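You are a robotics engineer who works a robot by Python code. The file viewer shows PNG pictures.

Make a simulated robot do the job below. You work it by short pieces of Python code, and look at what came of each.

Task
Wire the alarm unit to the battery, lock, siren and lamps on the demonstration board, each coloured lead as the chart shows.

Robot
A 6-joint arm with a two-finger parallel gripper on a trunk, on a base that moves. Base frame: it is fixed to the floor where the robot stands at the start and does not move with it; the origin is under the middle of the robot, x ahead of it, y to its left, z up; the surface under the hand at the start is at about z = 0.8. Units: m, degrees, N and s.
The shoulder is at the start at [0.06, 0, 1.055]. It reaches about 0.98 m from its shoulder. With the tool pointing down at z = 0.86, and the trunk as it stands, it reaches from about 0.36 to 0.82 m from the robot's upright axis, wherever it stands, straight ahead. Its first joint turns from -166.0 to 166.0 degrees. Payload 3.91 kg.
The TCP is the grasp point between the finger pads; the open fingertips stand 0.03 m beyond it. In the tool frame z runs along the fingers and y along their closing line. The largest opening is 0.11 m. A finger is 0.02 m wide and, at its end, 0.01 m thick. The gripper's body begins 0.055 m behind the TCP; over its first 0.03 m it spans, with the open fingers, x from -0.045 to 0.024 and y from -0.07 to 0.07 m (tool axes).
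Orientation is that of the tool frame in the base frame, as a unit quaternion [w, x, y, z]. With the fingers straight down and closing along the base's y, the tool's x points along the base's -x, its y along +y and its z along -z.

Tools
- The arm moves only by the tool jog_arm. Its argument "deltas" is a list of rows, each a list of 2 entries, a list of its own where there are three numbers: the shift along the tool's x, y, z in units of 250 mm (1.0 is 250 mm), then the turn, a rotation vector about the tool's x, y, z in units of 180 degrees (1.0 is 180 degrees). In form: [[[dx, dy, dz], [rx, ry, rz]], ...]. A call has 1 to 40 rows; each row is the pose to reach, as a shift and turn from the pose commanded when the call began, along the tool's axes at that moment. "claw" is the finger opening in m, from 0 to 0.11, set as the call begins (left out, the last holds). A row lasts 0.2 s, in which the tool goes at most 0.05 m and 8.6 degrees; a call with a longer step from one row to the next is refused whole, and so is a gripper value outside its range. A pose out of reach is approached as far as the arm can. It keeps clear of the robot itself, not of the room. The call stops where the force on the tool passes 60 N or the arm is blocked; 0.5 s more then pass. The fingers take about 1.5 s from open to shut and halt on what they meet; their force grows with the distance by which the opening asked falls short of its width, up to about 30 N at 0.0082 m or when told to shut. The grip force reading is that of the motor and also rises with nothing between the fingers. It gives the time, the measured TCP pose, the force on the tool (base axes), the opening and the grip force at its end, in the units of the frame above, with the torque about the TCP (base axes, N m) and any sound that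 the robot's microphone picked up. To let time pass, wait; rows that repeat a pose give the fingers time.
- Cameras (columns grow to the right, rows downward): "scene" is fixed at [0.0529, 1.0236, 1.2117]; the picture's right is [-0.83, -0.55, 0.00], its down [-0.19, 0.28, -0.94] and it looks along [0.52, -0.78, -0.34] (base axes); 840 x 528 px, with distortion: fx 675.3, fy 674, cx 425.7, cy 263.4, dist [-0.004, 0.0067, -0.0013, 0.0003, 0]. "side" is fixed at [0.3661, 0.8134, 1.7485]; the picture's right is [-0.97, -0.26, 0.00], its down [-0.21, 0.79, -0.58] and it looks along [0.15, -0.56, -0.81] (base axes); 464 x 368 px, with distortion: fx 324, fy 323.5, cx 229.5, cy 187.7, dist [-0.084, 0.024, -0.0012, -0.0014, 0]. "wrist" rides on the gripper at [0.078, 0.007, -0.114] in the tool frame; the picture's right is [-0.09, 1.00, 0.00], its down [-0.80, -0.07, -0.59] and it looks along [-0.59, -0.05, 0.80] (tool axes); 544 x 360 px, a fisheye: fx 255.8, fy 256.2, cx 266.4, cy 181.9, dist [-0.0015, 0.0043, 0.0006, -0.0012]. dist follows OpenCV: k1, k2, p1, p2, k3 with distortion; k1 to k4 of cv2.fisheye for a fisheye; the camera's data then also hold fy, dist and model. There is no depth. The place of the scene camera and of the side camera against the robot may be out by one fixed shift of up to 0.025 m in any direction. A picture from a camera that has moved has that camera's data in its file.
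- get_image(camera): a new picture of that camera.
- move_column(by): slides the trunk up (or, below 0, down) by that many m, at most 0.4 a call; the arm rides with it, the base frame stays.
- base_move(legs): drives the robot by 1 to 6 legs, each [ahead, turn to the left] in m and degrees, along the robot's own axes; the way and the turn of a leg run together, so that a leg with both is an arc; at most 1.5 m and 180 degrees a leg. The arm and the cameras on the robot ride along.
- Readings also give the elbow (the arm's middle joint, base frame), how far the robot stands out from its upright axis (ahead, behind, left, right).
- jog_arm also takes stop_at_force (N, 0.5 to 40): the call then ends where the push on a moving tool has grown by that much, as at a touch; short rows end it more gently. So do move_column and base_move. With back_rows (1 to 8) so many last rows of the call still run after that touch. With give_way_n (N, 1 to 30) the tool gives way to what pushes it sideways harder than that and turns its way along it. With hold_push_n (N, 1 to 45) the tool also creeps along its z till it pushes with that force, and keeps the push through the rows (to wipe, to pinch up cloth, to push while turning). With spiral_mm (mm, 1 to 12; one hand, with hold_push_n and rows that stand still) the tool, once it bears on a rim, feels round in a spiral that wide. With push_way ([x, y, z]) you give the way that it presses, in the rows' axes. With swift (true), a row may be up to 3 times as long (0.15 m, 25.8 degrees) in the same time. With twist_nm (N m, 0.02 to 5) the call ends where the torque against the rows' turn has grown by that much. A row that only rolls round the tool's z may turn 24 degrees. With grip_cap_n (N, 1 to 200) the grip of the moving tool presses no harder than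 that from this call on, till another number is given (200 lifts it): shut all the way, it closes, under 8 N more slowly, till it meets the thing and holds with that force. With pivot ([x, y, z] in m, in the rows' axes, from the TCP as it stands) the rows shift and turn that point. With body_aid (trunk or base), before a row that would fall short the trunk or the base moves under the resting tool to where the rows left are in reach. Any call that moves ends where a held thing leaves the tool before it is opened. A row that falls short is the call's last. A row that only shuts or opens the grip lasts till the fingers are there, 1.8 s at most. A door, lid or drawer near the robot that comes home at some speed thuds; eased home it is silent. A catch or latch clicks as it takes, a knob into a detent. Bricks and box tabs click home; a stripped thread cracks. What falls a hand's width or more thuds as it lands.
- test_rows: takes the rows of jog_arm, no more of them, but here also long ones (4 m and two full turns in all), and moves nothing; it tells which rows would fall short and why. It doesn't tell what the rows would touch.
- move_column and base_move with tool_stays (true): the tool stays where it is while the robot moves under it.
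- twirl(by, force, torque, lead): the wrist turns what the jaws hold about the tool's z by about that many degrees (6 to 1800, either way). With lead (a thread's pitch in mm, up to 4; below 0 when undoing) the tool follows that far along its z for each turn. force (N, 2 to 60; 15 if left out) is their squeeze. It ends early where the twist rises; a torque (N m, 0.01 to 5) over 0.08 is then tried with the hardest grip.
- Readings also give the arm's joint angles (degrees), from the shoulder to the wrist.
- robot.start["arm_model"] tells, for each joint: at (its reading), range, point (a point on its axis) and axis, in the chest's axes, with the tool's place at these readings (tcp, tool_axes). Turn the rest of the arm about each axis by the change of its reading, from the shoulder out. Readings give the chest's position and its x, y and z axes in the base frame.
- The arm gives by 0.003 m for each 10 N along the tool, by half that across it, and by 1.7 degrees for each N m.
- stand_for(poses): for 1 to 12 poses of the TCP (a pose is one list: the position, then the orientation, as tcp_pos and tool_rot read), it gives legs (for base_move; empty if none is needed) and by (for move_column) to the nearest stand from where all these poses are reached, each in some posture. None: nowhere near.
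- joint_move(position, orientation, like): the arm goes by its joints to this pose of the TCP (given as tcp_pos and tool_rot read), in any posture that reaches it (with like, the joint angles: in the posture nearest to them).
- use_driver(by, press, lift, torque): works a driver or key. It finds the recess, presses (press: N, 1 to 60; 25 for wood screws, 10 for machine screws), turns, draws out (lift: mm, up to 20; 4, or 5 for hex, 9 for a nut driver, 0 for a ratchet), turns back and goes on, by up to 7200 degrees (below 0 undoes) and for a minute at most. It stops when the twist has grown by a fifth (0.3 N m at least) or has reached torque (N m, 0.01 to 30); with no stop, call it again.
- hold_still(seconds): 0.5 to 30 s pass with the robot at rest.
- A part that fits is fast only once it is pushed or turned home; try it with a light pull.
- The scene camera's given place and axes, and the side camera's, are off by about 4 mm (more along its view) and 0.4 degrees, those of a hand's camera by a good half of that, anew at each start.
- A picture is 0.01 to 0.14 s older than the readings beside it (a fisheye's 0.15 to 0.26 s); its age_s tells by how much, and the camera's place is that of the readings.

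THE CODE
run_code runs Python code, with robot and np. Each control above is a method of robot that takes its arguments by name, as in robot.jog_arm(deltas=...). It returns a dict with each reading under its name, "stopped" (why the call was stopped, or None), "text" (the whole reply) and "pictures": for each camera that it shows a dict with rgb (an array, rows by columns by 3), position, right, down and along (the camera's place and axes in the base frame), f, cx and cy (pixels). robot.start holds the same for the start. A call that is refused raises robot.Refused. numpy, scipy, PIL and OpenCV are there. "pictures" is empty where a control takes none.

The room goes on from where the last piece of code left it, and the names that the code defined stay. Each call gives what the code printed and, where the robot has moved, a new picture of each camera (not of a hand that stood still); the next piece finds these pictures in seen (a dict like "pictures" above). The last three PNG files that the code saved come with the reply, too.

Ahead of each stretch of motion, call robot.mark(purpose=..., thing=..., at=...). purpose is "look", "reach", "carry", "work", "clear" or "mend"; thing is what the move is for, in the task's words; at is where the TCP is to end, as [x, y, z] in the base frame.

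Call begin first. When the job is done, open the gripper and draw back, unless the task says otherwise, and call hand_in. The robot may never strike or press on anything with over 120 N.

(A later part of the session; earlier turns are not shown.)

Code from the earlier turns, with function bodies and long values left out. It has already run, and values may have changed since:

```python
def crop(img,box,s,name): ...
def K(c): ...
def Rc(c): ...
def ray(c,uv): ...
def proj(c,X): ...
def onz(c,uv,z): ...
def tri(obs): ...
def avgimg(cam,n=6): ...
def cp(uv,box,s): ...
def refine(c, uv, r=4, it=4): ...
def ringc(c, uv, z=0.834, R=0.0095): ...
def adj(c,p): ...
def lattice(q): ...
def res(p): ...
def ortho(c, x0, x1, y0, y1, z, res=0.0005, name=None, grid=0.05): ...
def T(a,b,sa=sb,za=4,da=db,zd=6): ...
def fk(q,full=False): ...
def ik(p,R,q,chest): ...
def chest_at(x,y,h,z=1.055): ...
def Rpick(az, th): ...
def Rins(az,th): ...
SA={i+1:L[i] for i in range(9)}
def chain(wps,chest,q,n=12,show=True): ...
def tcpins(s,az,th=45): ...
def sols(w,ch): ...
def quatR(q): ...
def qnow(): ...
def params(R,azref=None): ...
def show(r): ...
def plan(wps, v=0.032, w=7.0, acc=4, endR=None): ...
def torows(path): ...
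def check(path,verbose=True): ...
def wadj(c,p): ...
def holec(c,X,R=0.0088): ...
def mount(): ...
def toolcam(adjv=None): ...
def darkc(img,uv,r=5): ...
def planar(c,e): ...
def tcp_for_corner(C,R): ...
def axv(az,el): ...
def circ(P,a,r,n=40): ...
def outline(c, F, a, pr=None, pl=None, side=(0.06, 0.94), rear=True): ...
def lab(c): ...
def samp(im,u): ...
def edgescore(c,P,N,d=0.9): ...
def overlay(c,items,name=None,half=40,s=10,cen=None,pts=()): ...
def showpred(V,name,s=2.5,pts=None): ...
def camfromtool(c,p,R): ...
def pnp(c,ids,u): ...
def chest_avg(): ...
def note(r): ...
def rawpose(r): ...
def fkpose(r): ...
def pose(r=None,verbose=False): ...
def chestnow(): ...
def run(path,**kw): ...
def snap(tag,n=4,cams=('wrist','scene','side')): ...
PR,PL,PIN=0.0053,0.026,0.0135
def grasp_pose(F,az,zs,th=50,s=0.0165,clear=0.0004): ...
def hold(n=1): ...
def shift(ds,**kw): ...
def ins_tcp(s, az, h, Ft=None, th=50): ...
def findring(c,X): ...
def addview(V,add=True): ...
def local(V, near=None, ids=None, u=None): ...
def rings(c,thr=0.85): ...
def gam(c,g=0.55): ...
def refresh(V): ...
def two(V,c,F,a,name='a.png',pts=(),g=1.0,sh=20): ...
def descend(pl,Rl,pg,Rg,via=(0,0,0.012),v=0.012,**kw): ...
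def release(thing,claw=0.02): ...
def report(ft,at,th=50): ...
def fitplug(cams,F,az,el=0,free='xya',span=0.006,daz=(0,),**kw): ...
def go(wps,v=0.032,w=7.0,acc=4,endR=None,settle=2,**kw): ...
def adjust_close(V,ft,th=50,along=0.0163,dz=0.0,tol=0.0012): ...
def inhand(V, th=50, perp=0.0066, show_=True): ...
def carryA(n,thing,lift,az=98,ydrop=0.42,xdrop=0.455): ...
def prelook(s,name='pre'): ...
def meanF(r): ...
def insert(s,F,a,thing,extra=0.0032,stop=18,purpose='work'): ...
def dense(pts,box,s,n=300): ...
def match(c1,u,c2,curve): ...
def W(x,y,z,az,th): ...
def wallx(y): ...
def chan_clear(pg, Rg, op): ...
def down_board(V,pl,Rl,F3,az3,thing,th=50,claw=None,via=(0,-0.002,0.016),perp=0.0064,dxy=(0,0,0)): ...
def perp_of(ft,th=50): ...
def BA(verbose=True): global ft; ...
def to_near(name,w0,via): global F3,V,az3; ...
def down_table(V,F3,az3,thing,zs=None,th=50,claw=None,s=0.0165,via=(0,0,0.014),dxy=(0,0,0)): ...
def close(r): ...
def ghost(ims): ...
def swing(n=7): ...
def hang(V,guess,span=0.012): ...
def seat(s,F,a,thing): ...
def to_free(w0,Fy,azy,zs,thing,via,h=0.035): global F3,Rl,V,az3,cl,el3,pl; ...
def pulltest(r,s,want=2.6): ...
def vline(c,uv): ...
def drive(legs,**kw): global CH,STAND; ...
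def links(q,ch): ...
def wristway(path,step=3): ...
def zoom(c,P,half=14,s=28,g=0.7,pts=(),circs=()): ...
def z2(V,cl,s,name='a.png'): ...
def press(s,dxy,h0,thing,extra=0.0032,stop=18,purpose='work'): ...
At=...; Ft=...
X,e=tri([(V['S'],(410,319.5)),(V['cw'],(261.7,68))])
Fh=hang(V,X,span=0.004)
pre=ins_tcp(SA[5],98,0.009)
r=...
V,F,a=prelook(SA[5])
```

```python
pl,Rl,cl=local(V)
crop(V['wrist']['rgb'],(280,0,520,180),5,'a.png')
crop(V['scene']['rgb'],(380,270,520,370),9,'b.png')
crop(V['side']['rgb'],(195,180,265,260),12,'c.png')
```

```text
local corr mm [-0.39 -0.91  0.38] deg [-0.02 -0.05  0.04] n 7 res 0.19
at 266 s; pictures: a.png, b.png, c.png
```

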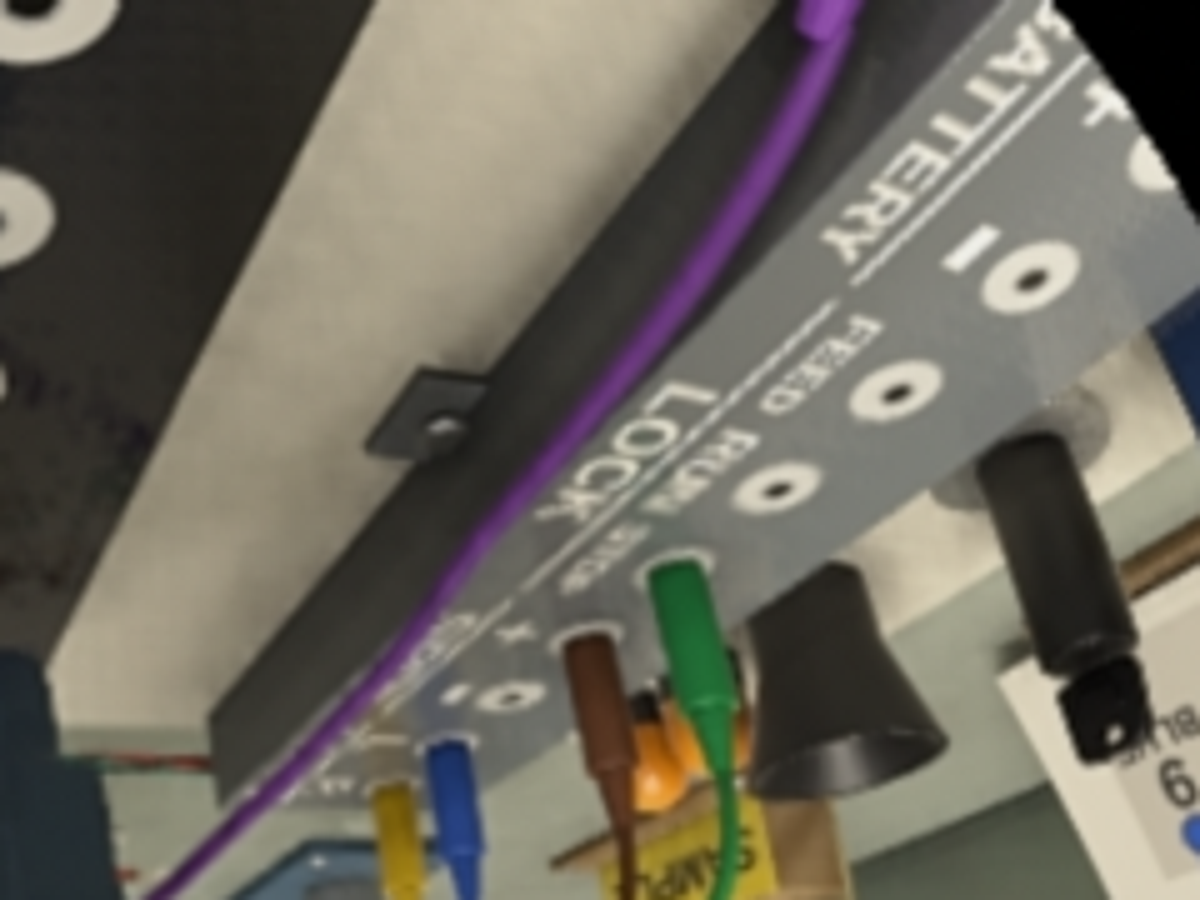

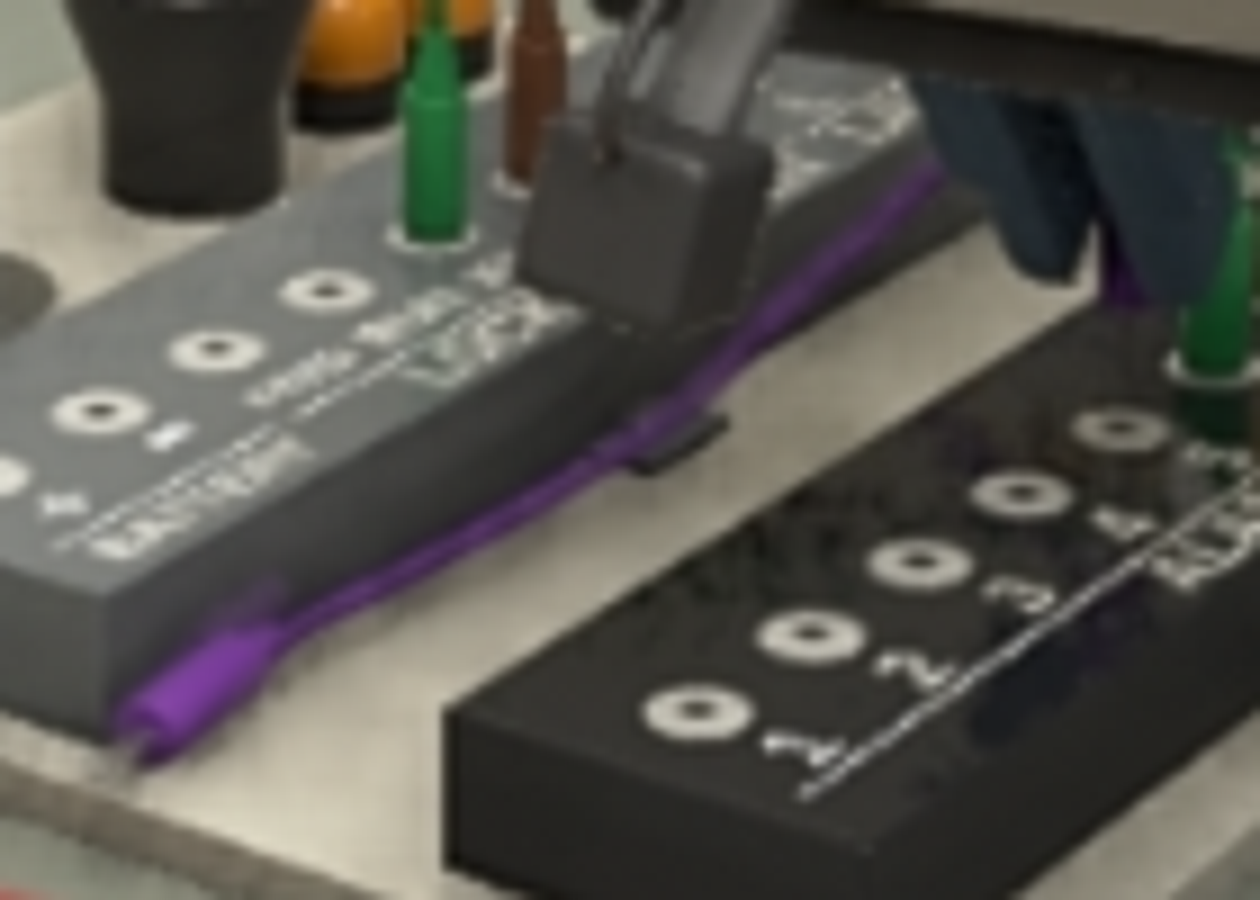

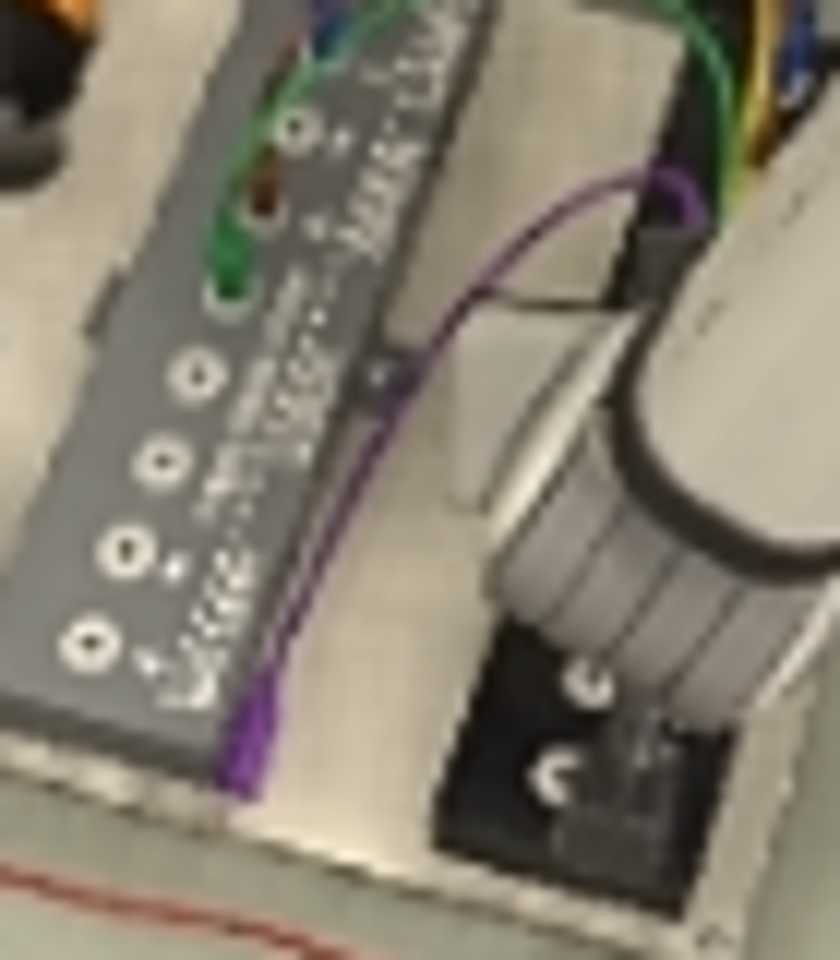

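```python
V=snap('pre5');pl,Rl,cl=local(V);F=pl+Rl@Ft;a=Rl@At
cur=dense([(268,680),(300,610),(345,510),(400,405),(460,315),(530,235),(600,190),(650,178)],(195,180,265,260),12)
for q in [(822,45),(770,160),(700,275),(620,380),(550,460),(485,535),(420,625),(350,705),(260,795),(160,890)]:
    X,e=match(cl,cp(q,(280,0,520,180),5),V['D'],cur);print(X,e,'wall gap',round((wallx(X[1])[1]-X[0])*1000,1))
g0=onz(V['S'],(380+145/9,270+735/9),0.8155);print(g0)
Fy,azy,ely,sc=fitplug([V['S'],V['D']],g0,88,daz=(-8,0,8));print(Fy,azy,sc,wallx(Fy[1]))
crop(V['wrist']['rgb'],(280,0,520,180),5,'a.png')
crop(V['scene']['rgb'],(380,270,520,370),9,'b.png')
```

```text
pose spread mm [[0.3, 0.1, -0.6], [-0.5, 1.1, 0.3], [0.2, -1.3, 0.3]]
local corr mm [-0.74 -0.6  -0.  ] deg [-0.03 -0.02  0.04] n 7 res 0.1
[0.5234 0.3572 0.8276] 0.22 wall gap 6.9
[0.5203 0.3448 0.8349] 0.06 wall gap 9.4
[0.5176 0.3297 0.8404] 0.17 wall gap 11.5
[0.5146 0.3135 0.8444] 0.18 wall gap 13.8
[0.5117 0.2988 0.8471] 0.06 wall gap 16.1
[0.5081 0.2852 0.8507] 0.03 wall gap 19.2
[0.5027 0.2719 0.8578] 0.16 wall gap 24.0
[0.4963 0.2586 0.8642] 0.12 wall gap 29.8
[0.4868 0.2424 0.8722] 0.19 wall gap 38.6
[0.473  0.2314 0.8834] 0.04 wall gap 52.0
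[0.5243 0.3928 0.8155]
[0.5262 0.3929 0.8155] 90.24245657750257 74.51381 (np.float64(0.471805270330464), np.float64(0.531805270330464))
at 266 s; pictures: a.png, b.png
```

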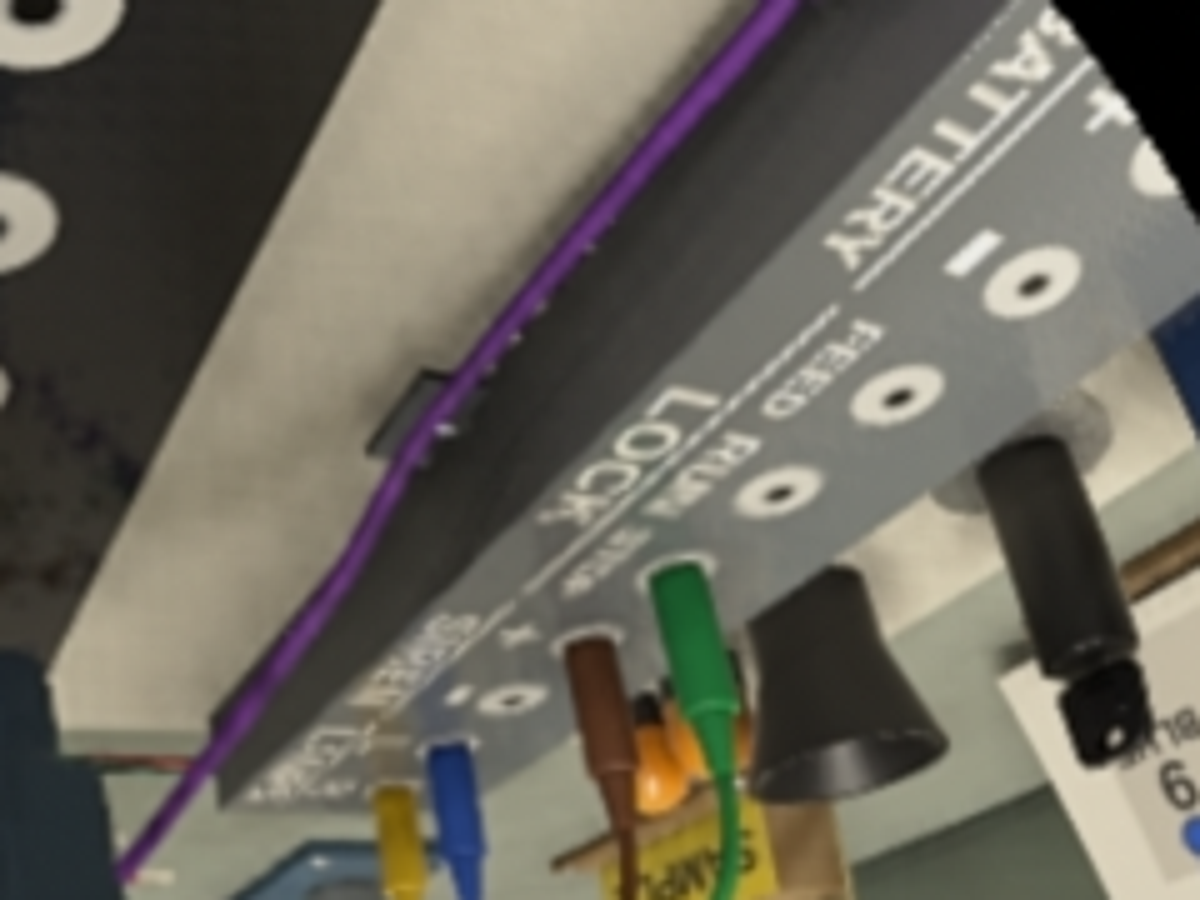

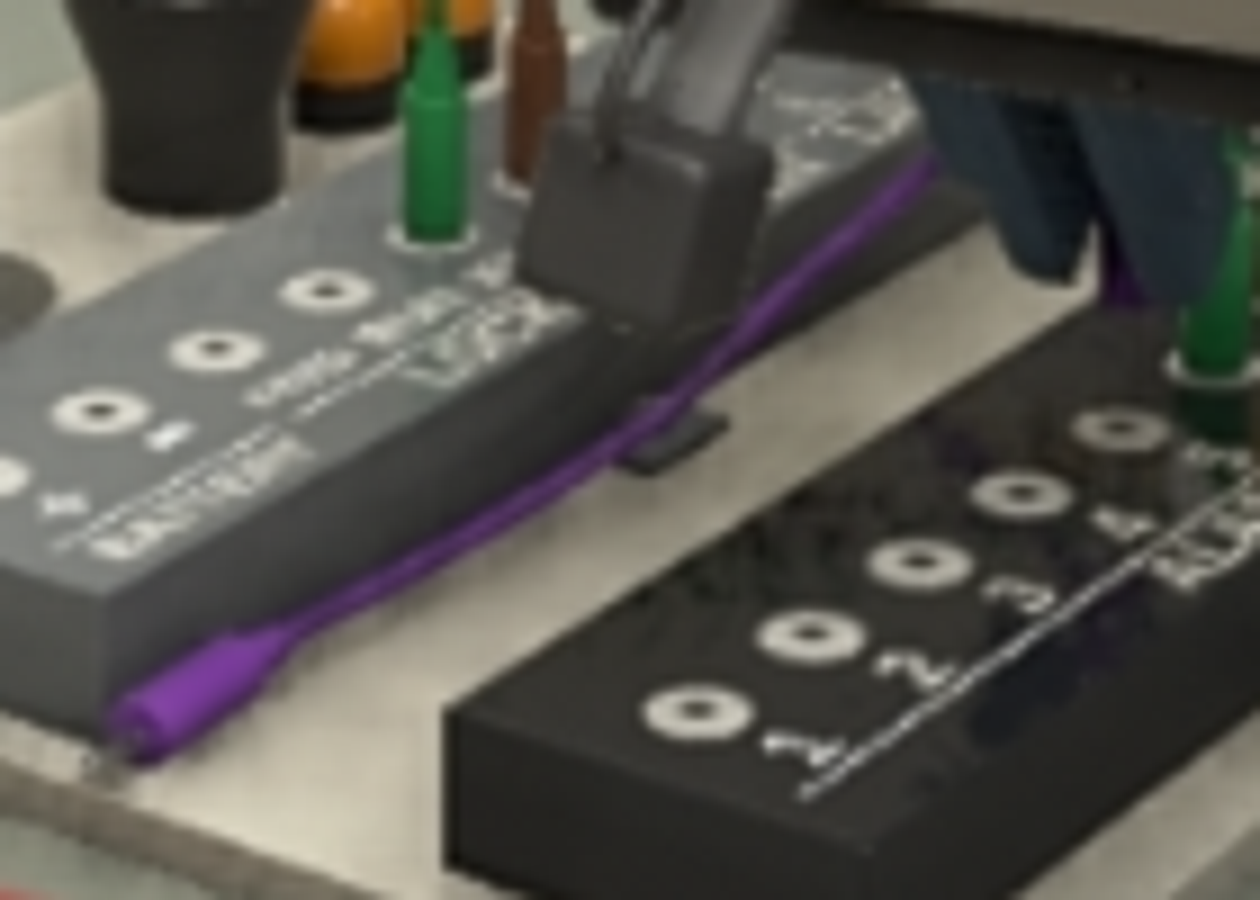

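```python
for q in [(775,5),(700,100),(620,190),(540,285),(460,385),(400,480),(345,570),(270,680),(200,770),(125,875)]:
    X,e=match(cl,cp(q,(280,0,520,180),5),V['D'],cur);print(X,e,'wall gap',round((wallx(X[1])[1]-X[0])*1000,1))
crop(V['side']['rgb'],(195,180,265,260),12,'c.png')
print('socket-tip mm',np.round((SA[5]-F-a*PIN)*1000,1),a)
```

```text
[0.5257 0.3537 0.8155] 0.25 wall gap 4.4
[0.5235 0.3376 0.8169] 0.27 wall gap 5.9
[0.5217 0.3193 0.8167] 0.13 wall gap 7.0
[0.519  0.2998 0.8178] 0.1 wall gap 8.8
[0.5149 0.2788 0.821 ] 0.11 wall gap 12.0
[0.5094 0.264  0.829 ] 0.05 wall gap 16.9
[0.503  0.2518 0.8386] 0.05 wall gap 22.9
[0.4933 0.2369 0.851 ] 0.17 wall gap 31.9
[0.4828 0.2274 0.8627] 0.15 wall gap 42.0
[0.4695 0.2247 0.8791] 0.07 wall gap 55.2
socket-tip mm [ 0.9  0.2 -8.1] [-0.0042  0.0008 -1.    ]
at 266 s; pictures: c.png
```

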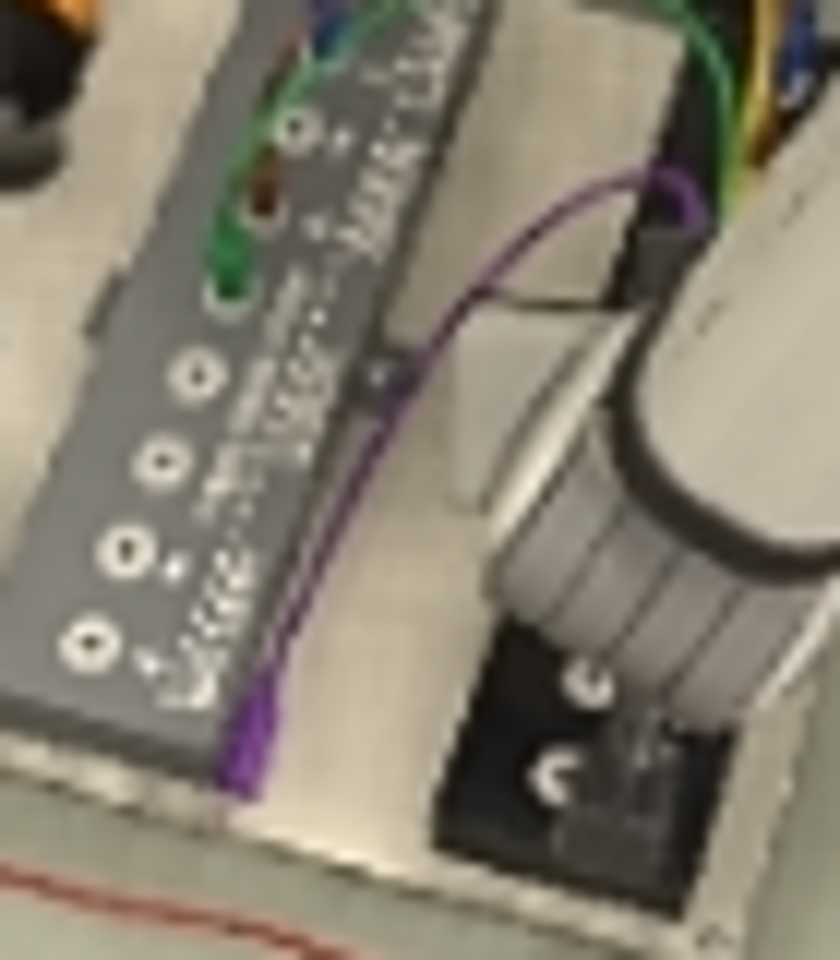

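```python
seat(SA[5],F+[0.0002,0.0001,0],a,'purple lead')
V=snap('A5 in');pl,Rl,cl=local(V)
crop(V['wrist']['rgb'],(280,0,520,180),5,'b.png')
crop(V['side']['rgb'],(195,180,265,260),12,'c.png')
```

```text
t 268.4 stop None tcp [0.4339 0.2822 0.8693] az,th [ 98.1 -40.4] F [-0.3, 0.0, 7.2] M [-0.2, -0.03, 0.01] open 0.0097 29.9 q [ 99.2  31.5 135.1 -80.   40.9 159. ]
   > mean force: [-0.61, -0.82, 8.21]
   > joints allow a turn about the tool's z of: [10.0, -330.0]
   > heard: snap
pose spread mm [[0.5, 0.3, -0.7], [0.2, 0.9, 0.5], [-0.7, -1.2, 0.2]]
local corr mm [ 0.12 -0.46  1.03] deg [-0.07 -0.02 -0.01] n 6 res 0.31
face-socket mm [ 0.5 -1.3 -0. ]
t 269.5 stop None tcp [0.4338 0.2813 0.8702] az,th [ 98.1 -39.6] F [-0.1, 1.4, -6.6] M [0.13, 0.04, 0.02] open 0.0097 30.6 q [ 99.6  31.1 135.1 -79.5  40.2 158. ]
   > mean force: [-0.46, 0.46, -6.5]
   > joints allow a turn about the tool's z of: [10.0, -330.0]
pose spread mm [[0.1, -0.4, -0.1], [0.2, 1.3, 0.4], [-0.3, -0.9, -0.2]]
local corr mm [ 0.26 -0.01 -0.04] deg [-0.07 -0.01  0.04] n 6 res 0.31
face-socket mm [ 0.5 -1.3 -0.5]
Traceback (most recent call last):
  File "code112", line 2, in <module>
    seat(SA[5],F+[0.0002,0.0001,0],a,'purple lead')
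    ~~~~^^^^^^^^^^^^^^^^^^^^^^^^^^^^^^^^^^^^^^^^^^^
  File "code69", line 6, in seat
    assert 'pop' not in r['text'] and -6<meanF(r)[2]<-1.0
           ^^^^^^^^^^^^^^^^^^^^^^^^^^^^^^^^^^^^^^^^^^^^^^
AssertionError
at 270 s; pictures: scene, wrist, side, a.png
```

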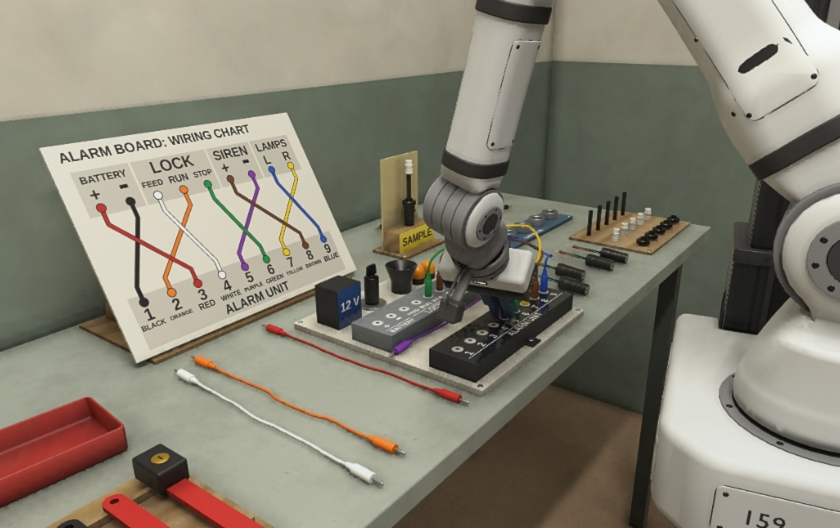

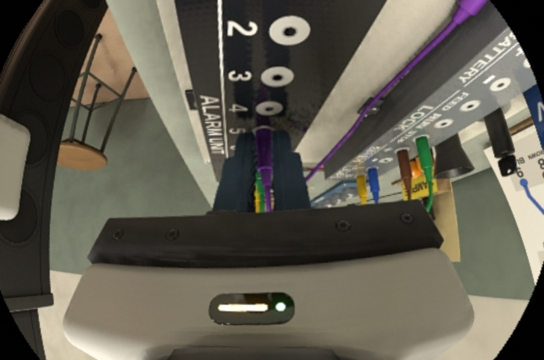

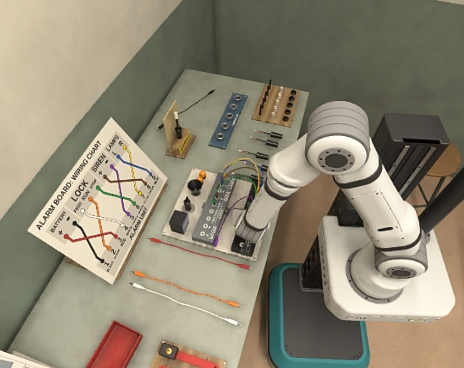

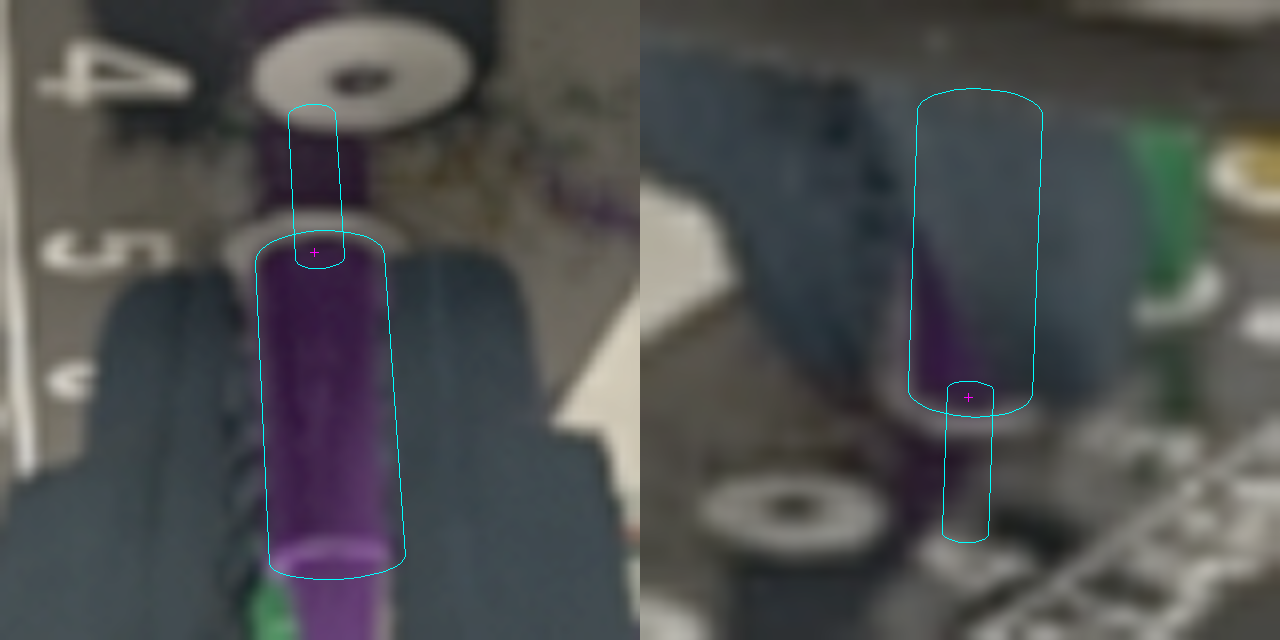

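```python
def pulltest(r,s,want=1.8):
    f=meanF(r)[2];up=(f+want)*0.00034
    r=shift([[0,0,up*0.6]]+[[0,0,up]]*4)
    V=snap('pull',cams=('wrist',));pl,Rl,cl=local(V);F=pl+Rl@Ft
    print('face-socket mm',np.round((F-s)*1000,1));return r
def seat(s,F,a,thing):
    r,V=insert(s,F,a,thing)
    assert 'snap' in r['text']
    r=pulltest(r,s)
    assert 'pop' not in r['text']
V=snap('A5 in');pl,Rl,cl=local(V)
crop(V['wrist']['rgb'],(280,0,520,180),5,'b.png')
crop(V['side']['rgb'],(195,180,265,260),12,'c.png')
```

```text
pose spread mm [[0.1, -0.4, -0.1], [0.2, 1.3, 0.4], [-0.3, -0.9, -0.2]]
local corr mm [ 0.26 -0.01 -0.04] deg [-0.07 -0.01  0.04] n 6 res 0.31
at 270 s; pictures: b.png, c.png
```

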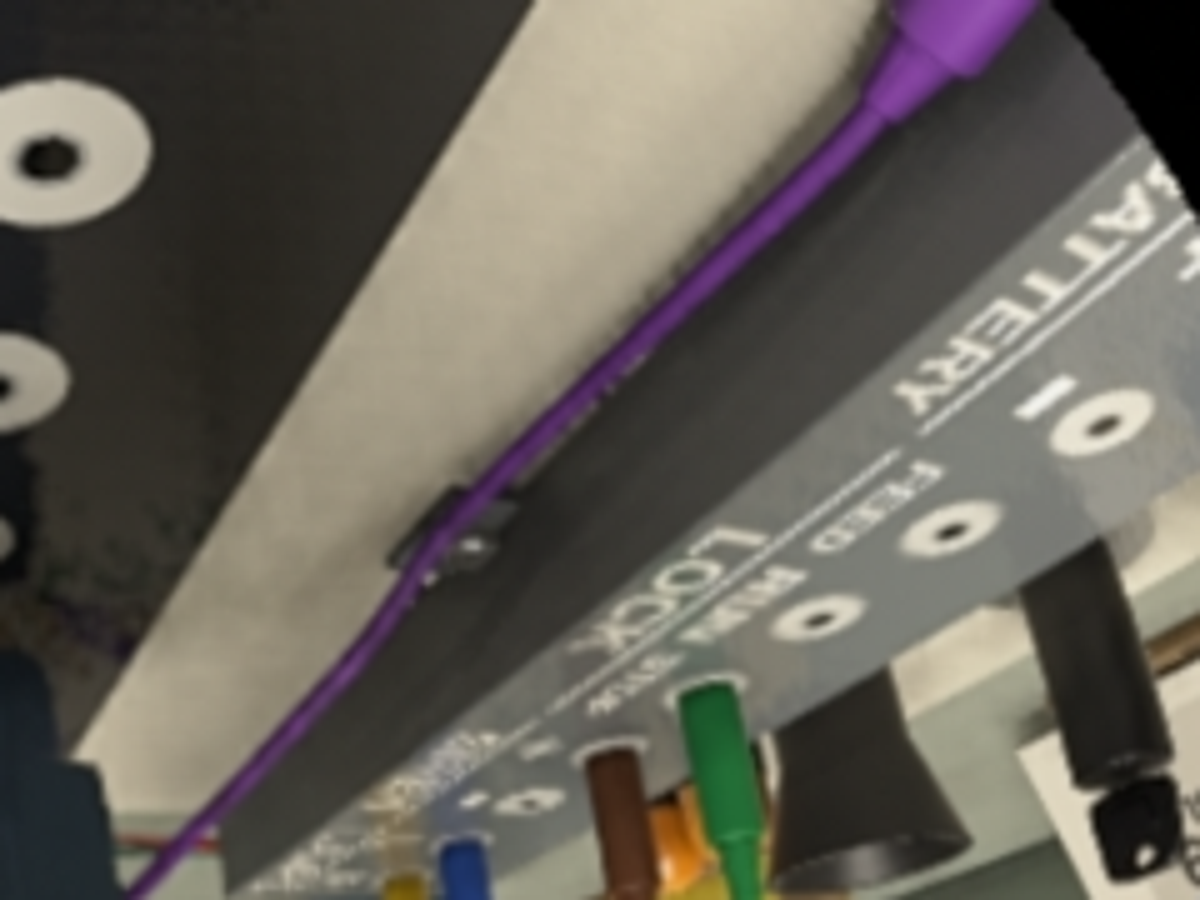

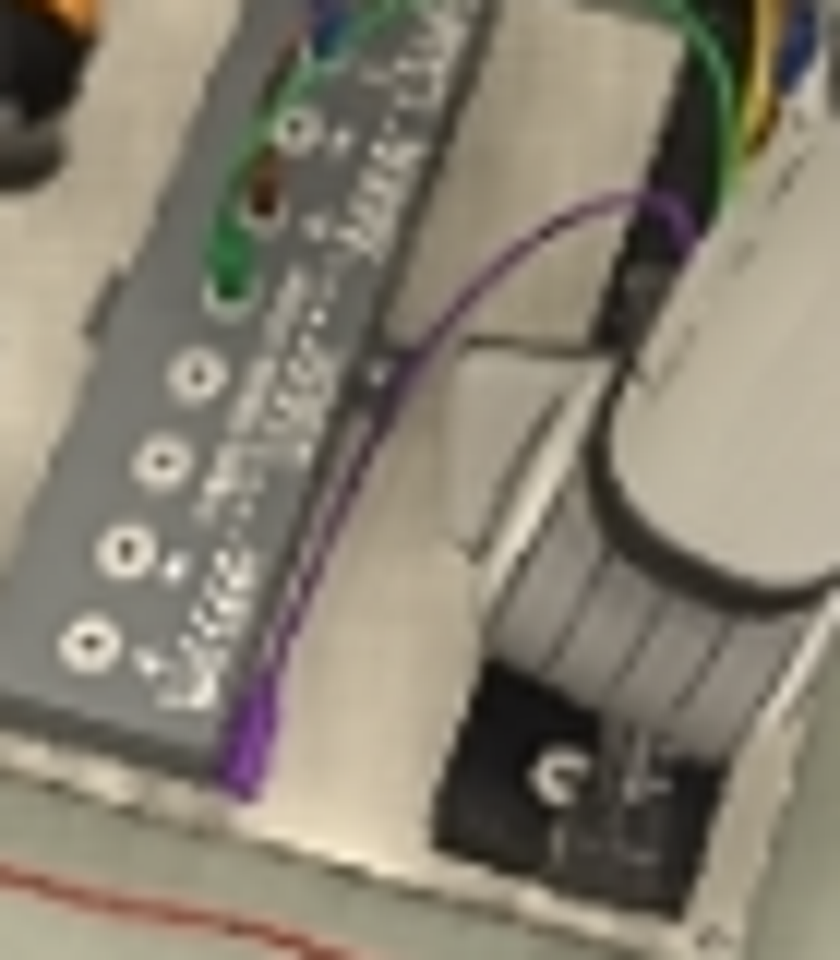

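```python
cur=dense([(268,680),(300,605),(340,510),(385,415),(425,350),(480,280),(550,225),(610,198),(650,198),(690,235)],(195,180,265,260),12)
for q in [(880,110),(800,188),(700,288),(600,380),(500,475),(440,545),(390,615),(340,678),(270,755),(200,828),(135,893)]:
    X,e=match(cl,cp(q,(280,0,520,180),5),V['D'],cur);print(X,e,'wall gap',round((wallx(X[1])[1]-X[0])*1000,1))
for q in [(455,490),(392,562),(515,505)]: print('tab',onz(cl,cp(q,(280,0,520,180),5),0.813))
```

```text
[0.526  0.3574 0.8164] 0.27 wall gap 4.3
[0.5248 0.3436 0.8159] 0.32 wall gap 4.9
[0.5232 0.324  0.8156] 0.15 wall gap 5.7
[0.5215 0.3024 0.8145] 0.05 wall gap 6.4
[0.5186 0.2781 0.8145] 0.15 wall gap 8.3
[0.515  0.2626 0.8178] 0.19 wall gap 11.3
[0.5101 0.2512 0.8241] 0.2 wall gap 15.7
[0.5047 0.2405 0.8302] 0.18 wall gap 20.6
[0.4956 0.2285 0.8387] 0.14 wall gap 29.2
[0.4849 0.2209 0.8485] 0.17 wall gap 39.6
[0.4741 0.2155 0.8577] 0.09 wall gap 50.2
tab [0.5149 0.2708 0.813 ]
tab [0.5141 0.2484 0.813 ]
tab [0.5267 0.2684 0.813 ]
at 270 s; pictures: none, as the robot has not moved
```

```python
def tipc(C,az,th):
    # TCP waypoint with the middle of the fingertips over (x,y) and their lowest corner at height z
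    R=Rpick(az,th);c=np.array([C[0],C[1],C[2]+0.01*abs(np.sin(np.radians(th)))]);return np.r_[c-R[:,2]*0.03,az,th]
e0=tipc([0.5035,0.241,0.8165],88,-25);print(e0,chan_clear(e0[:3],Rpick(88,-25),0.02))
p,R=pose()
robot.mark(purpose='clear',thing='purple lead',at=(p-R[:,2]*0.05).tolist())
r=shift([[0,0,-0.0022]]*2,claw=0.02)
p,R=pose();az,th=params(R);w0=np.r_[p-R[:,2]*0.045,az,th+2]
robot.mark(purpose='mend',thing='purple lead',at=e0[:3].tolist())
r=go([w0,[0.472,0.305,0.905,92,-30],e0+[0,0.014,0.03,0,0]])
V=snap('over cable');pl,Rl,cl=local(V)
crop(V['scene']['rgb'],(300,150,620,430),4,'b.png');crop(V['wrist']['rgb'],(160,0,400,220),5,'c.png');crop(V['side']['rgb'],(195,180,265,260),12,'a.png')
```

```text
[  0.5039   0.2537   0.8479  88.     -25.    ] [ 1.9 18.   1.8 18.2  2.  18. ]
t 270.2 stop None tcp [0.4338 0.282  0.8699] az,th [ 98.1 -40. ] F [0.6, 0.4, -0.1] M [0.0, 0.0, 0.0] open 0.0195 0.1 q [ 99.4  31.3 135.2 -80.1  40.5 158.9]
   > joints allow a turn about the tool's z of: [10.0, -330.0]
rows 11 end q [107.  33. 119. -46.  36. 126.] min|J5| 36.0 max dq [3. 3. 5. 9. 2. 8.] bad [] err 0.0
t 272.5 stop None tcp [0.5039 0.2684 0.8771] az,th [ 87.9 -24.9] F [0.1, 0.2, -0.3] M [-0.01, 0.0, 0.05] open 0.0195 0.1 q [107.   32.8 118.9 -46.   35.7 126. ]
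   > mean force: [-0.19, -0.19, -0.1]
   > joints allow a turn about the tool's z of: [40.0, -300.0]
pose spread mm [[0.3, 0.4, -0.8], [0.7, 1.2, 0.6], [-1.0, -1.6, 0.1]]
local corr mm [-0.28 -0.57 -0.15] deg [ 0.02 -0.   -0.  ] n 5 res 0.11
at 273 s; pictures: scene, wrist, side, b.png, c.png, a.png
```

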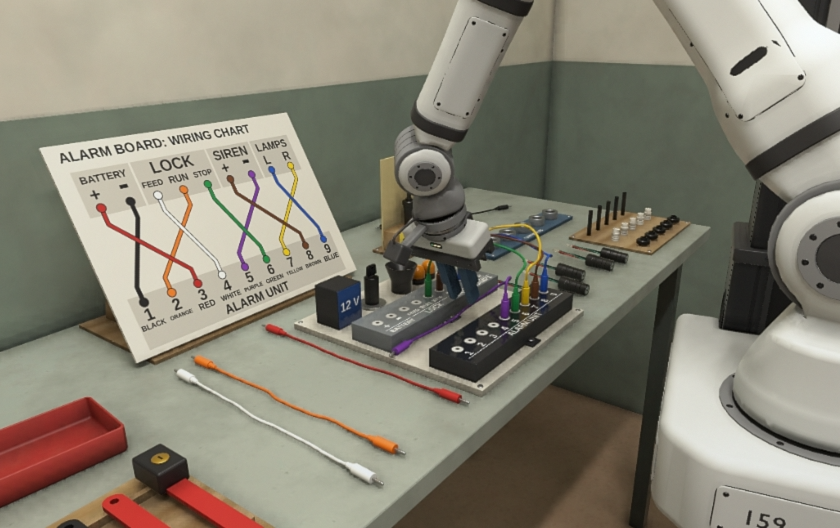

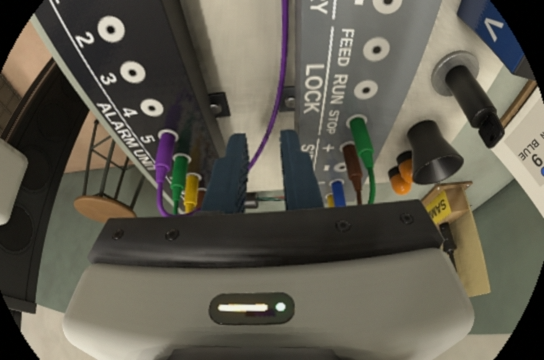

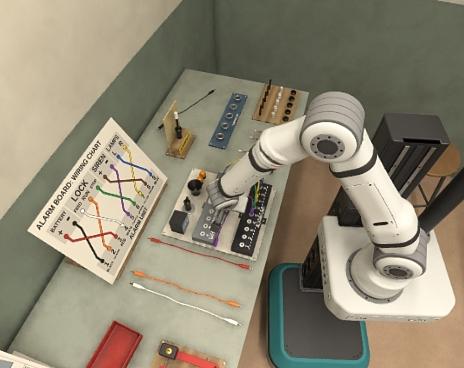

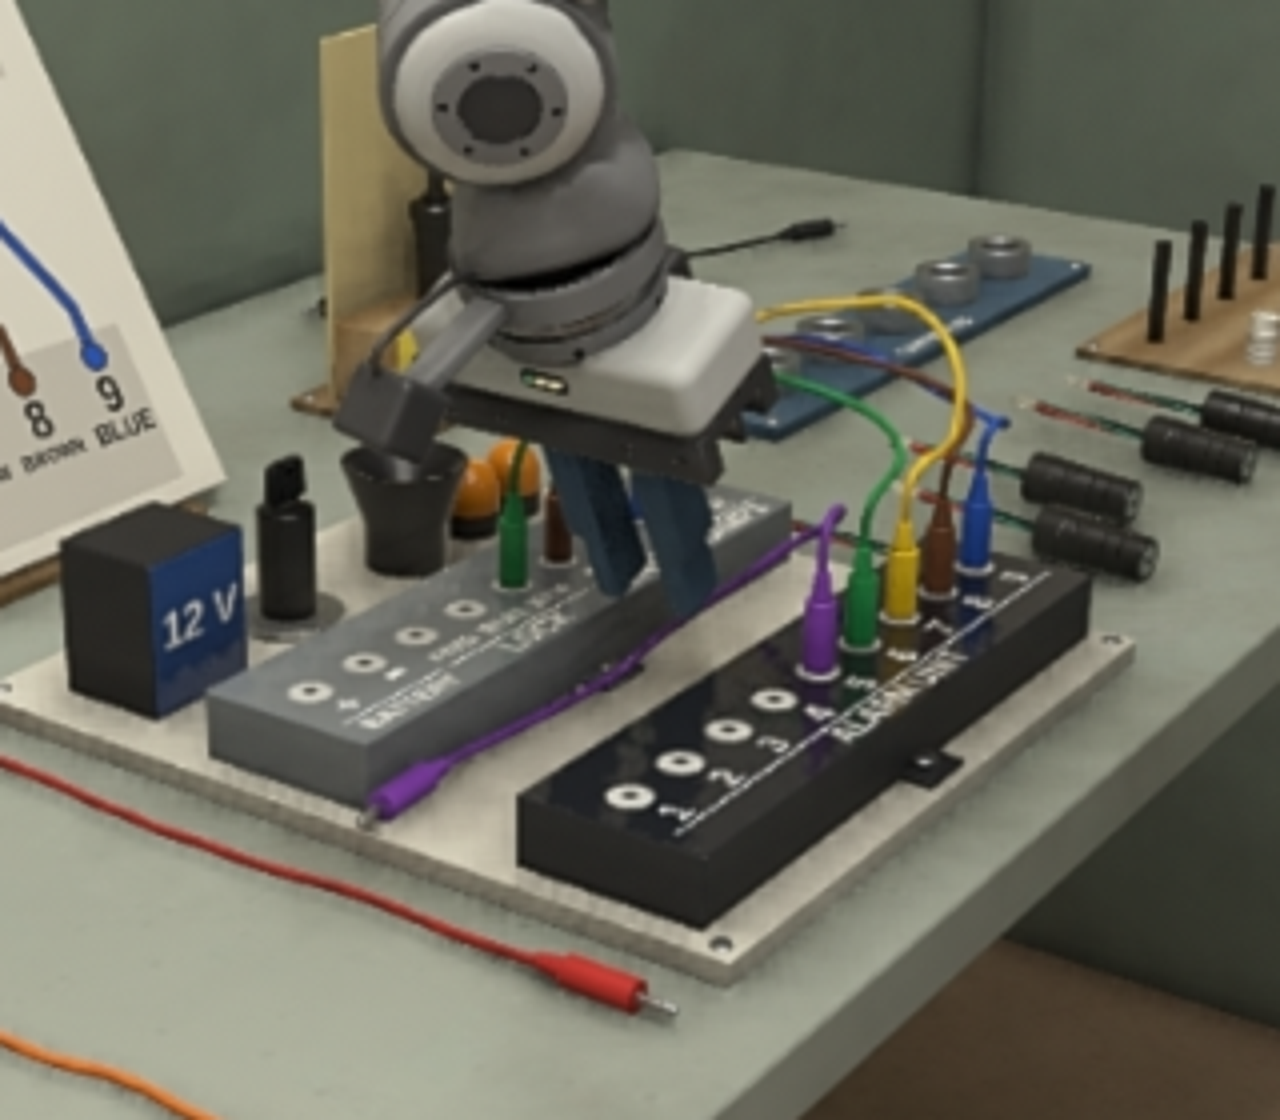

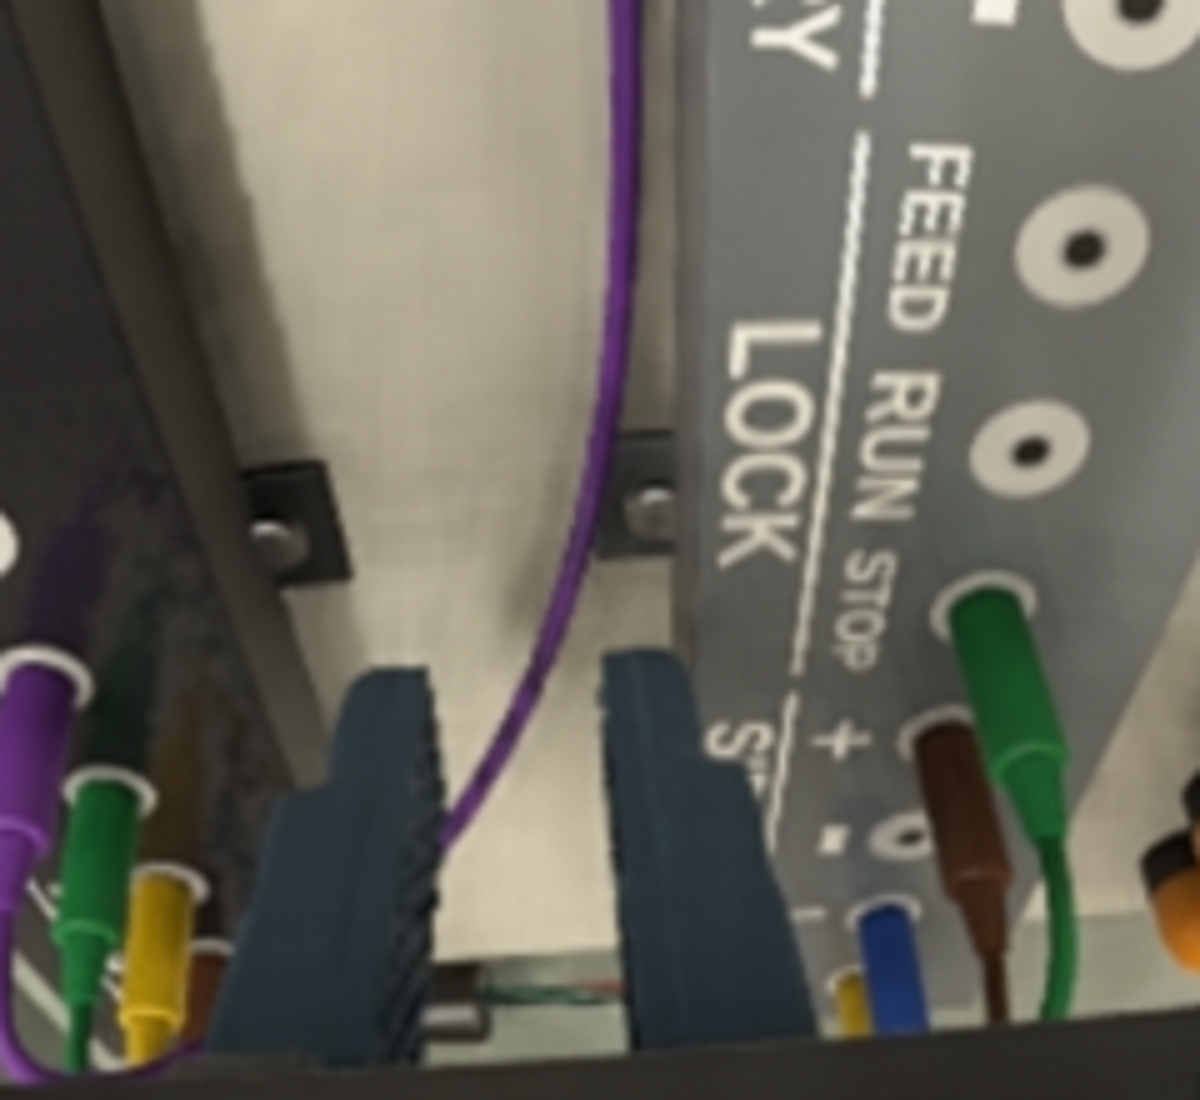

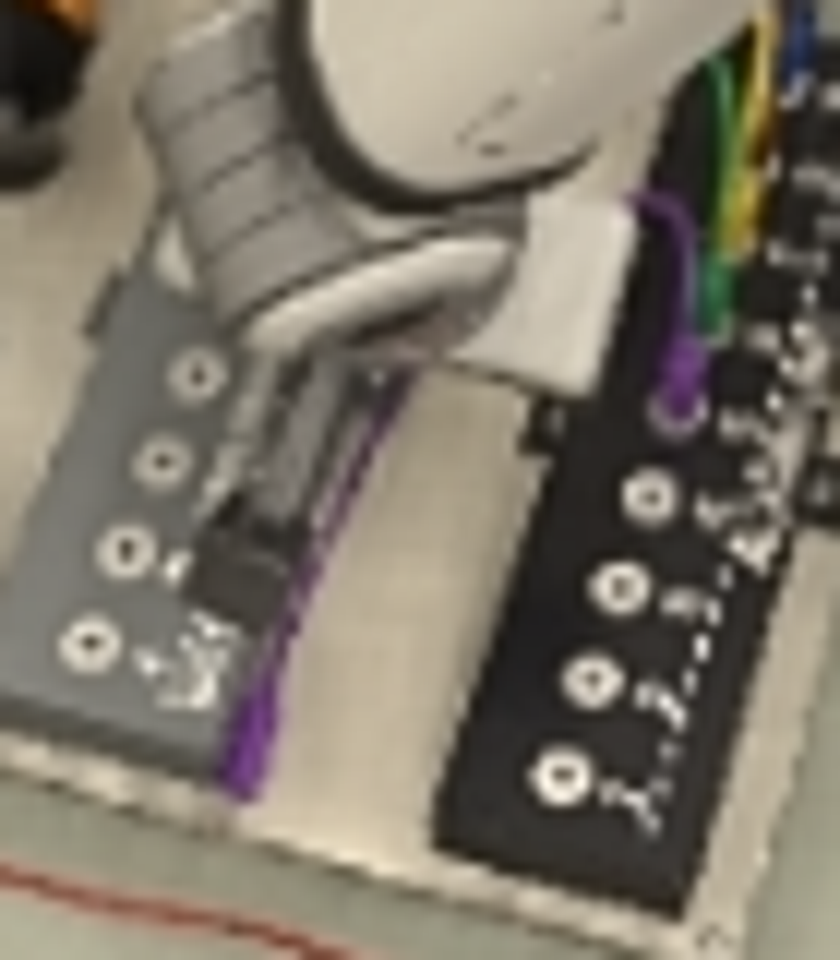

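```python
p,R=pose();off=np.r_[p-pl,0,0]
path=plan([e0+off+[0,0.004,0.012,0,0],e0+off],v=0.012,acc=2)
assert check(path,False);r=run(path,stop_at_force=8)
assert r['stopped'] is None
wps=[tipc([0.4975,0.246,0.8145],88,-24),tipc([0.4955,0.265,0.8115],88,-17),tipc([0.496,0.30,0.8115],88,0)]
robot.mark(purpose='mend',thing='purple lead',at=wps[-1][:3].tolist())
r=go([w+off for w in wps],v=0.009,w=4,acc=2,claw=0.008)
V=snap('fork');pl,Rl,cl=local(V)
print('tips',pl+Rl@[0,0,0.03])
crop(V['scene']['rgb'],(300,150,620,430),4,'b.png');crop(V['wrist']['rgb'],(160,0,400,220),5,'c.png')
```

```text
t 274.3 stop None tcp [0.5047 0.2539 0.8486] az,th [ 87.9 -24.9] F [-0.4, -0.4, -0.5] M [-0.01, 0.02, 0.0] open 0.0195 0.1 q [108.8  36.6 118.3 -50.4  33.  129.3]
   > joints allow a turn about the tool's z of: [40.0, -300.0]
rows 12 end q [114.  35. 119.  -0.  26.  79.] min|J5| 25.0 max dq [1. 0. 1. 8. 2. 8.] bad [] err 0.0
t 276.7 stop None tcp [0.4962 0.2998 0.8412] az,th [87.9 -0.4] F [0.2, -0.3, 0.5] M [-0.01, 0.0, 0.01] open 0.0073 0.0 q [113.9  34.7 119.4  -0.9  25.7  80.2]
   > mean force: [-0.38, -0.53, 0.4]
   > joints allow a turn about the tool's z of: [90.0, -250.0]
pose spread mm [[-0.5, 0.4, -1.0], [0.2, 0.8, 0.6], [0.4, -1.2, 0.4]]
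local corr mm [-0.34 -0.69 -0.1 ] deg [ 0.04 -0.02 -0.02] n 8 res 0.18
tips [0.4959 0.2989 0.8111]
at 277 s; pictures: scene, wrist, side, b.png, c.png
```

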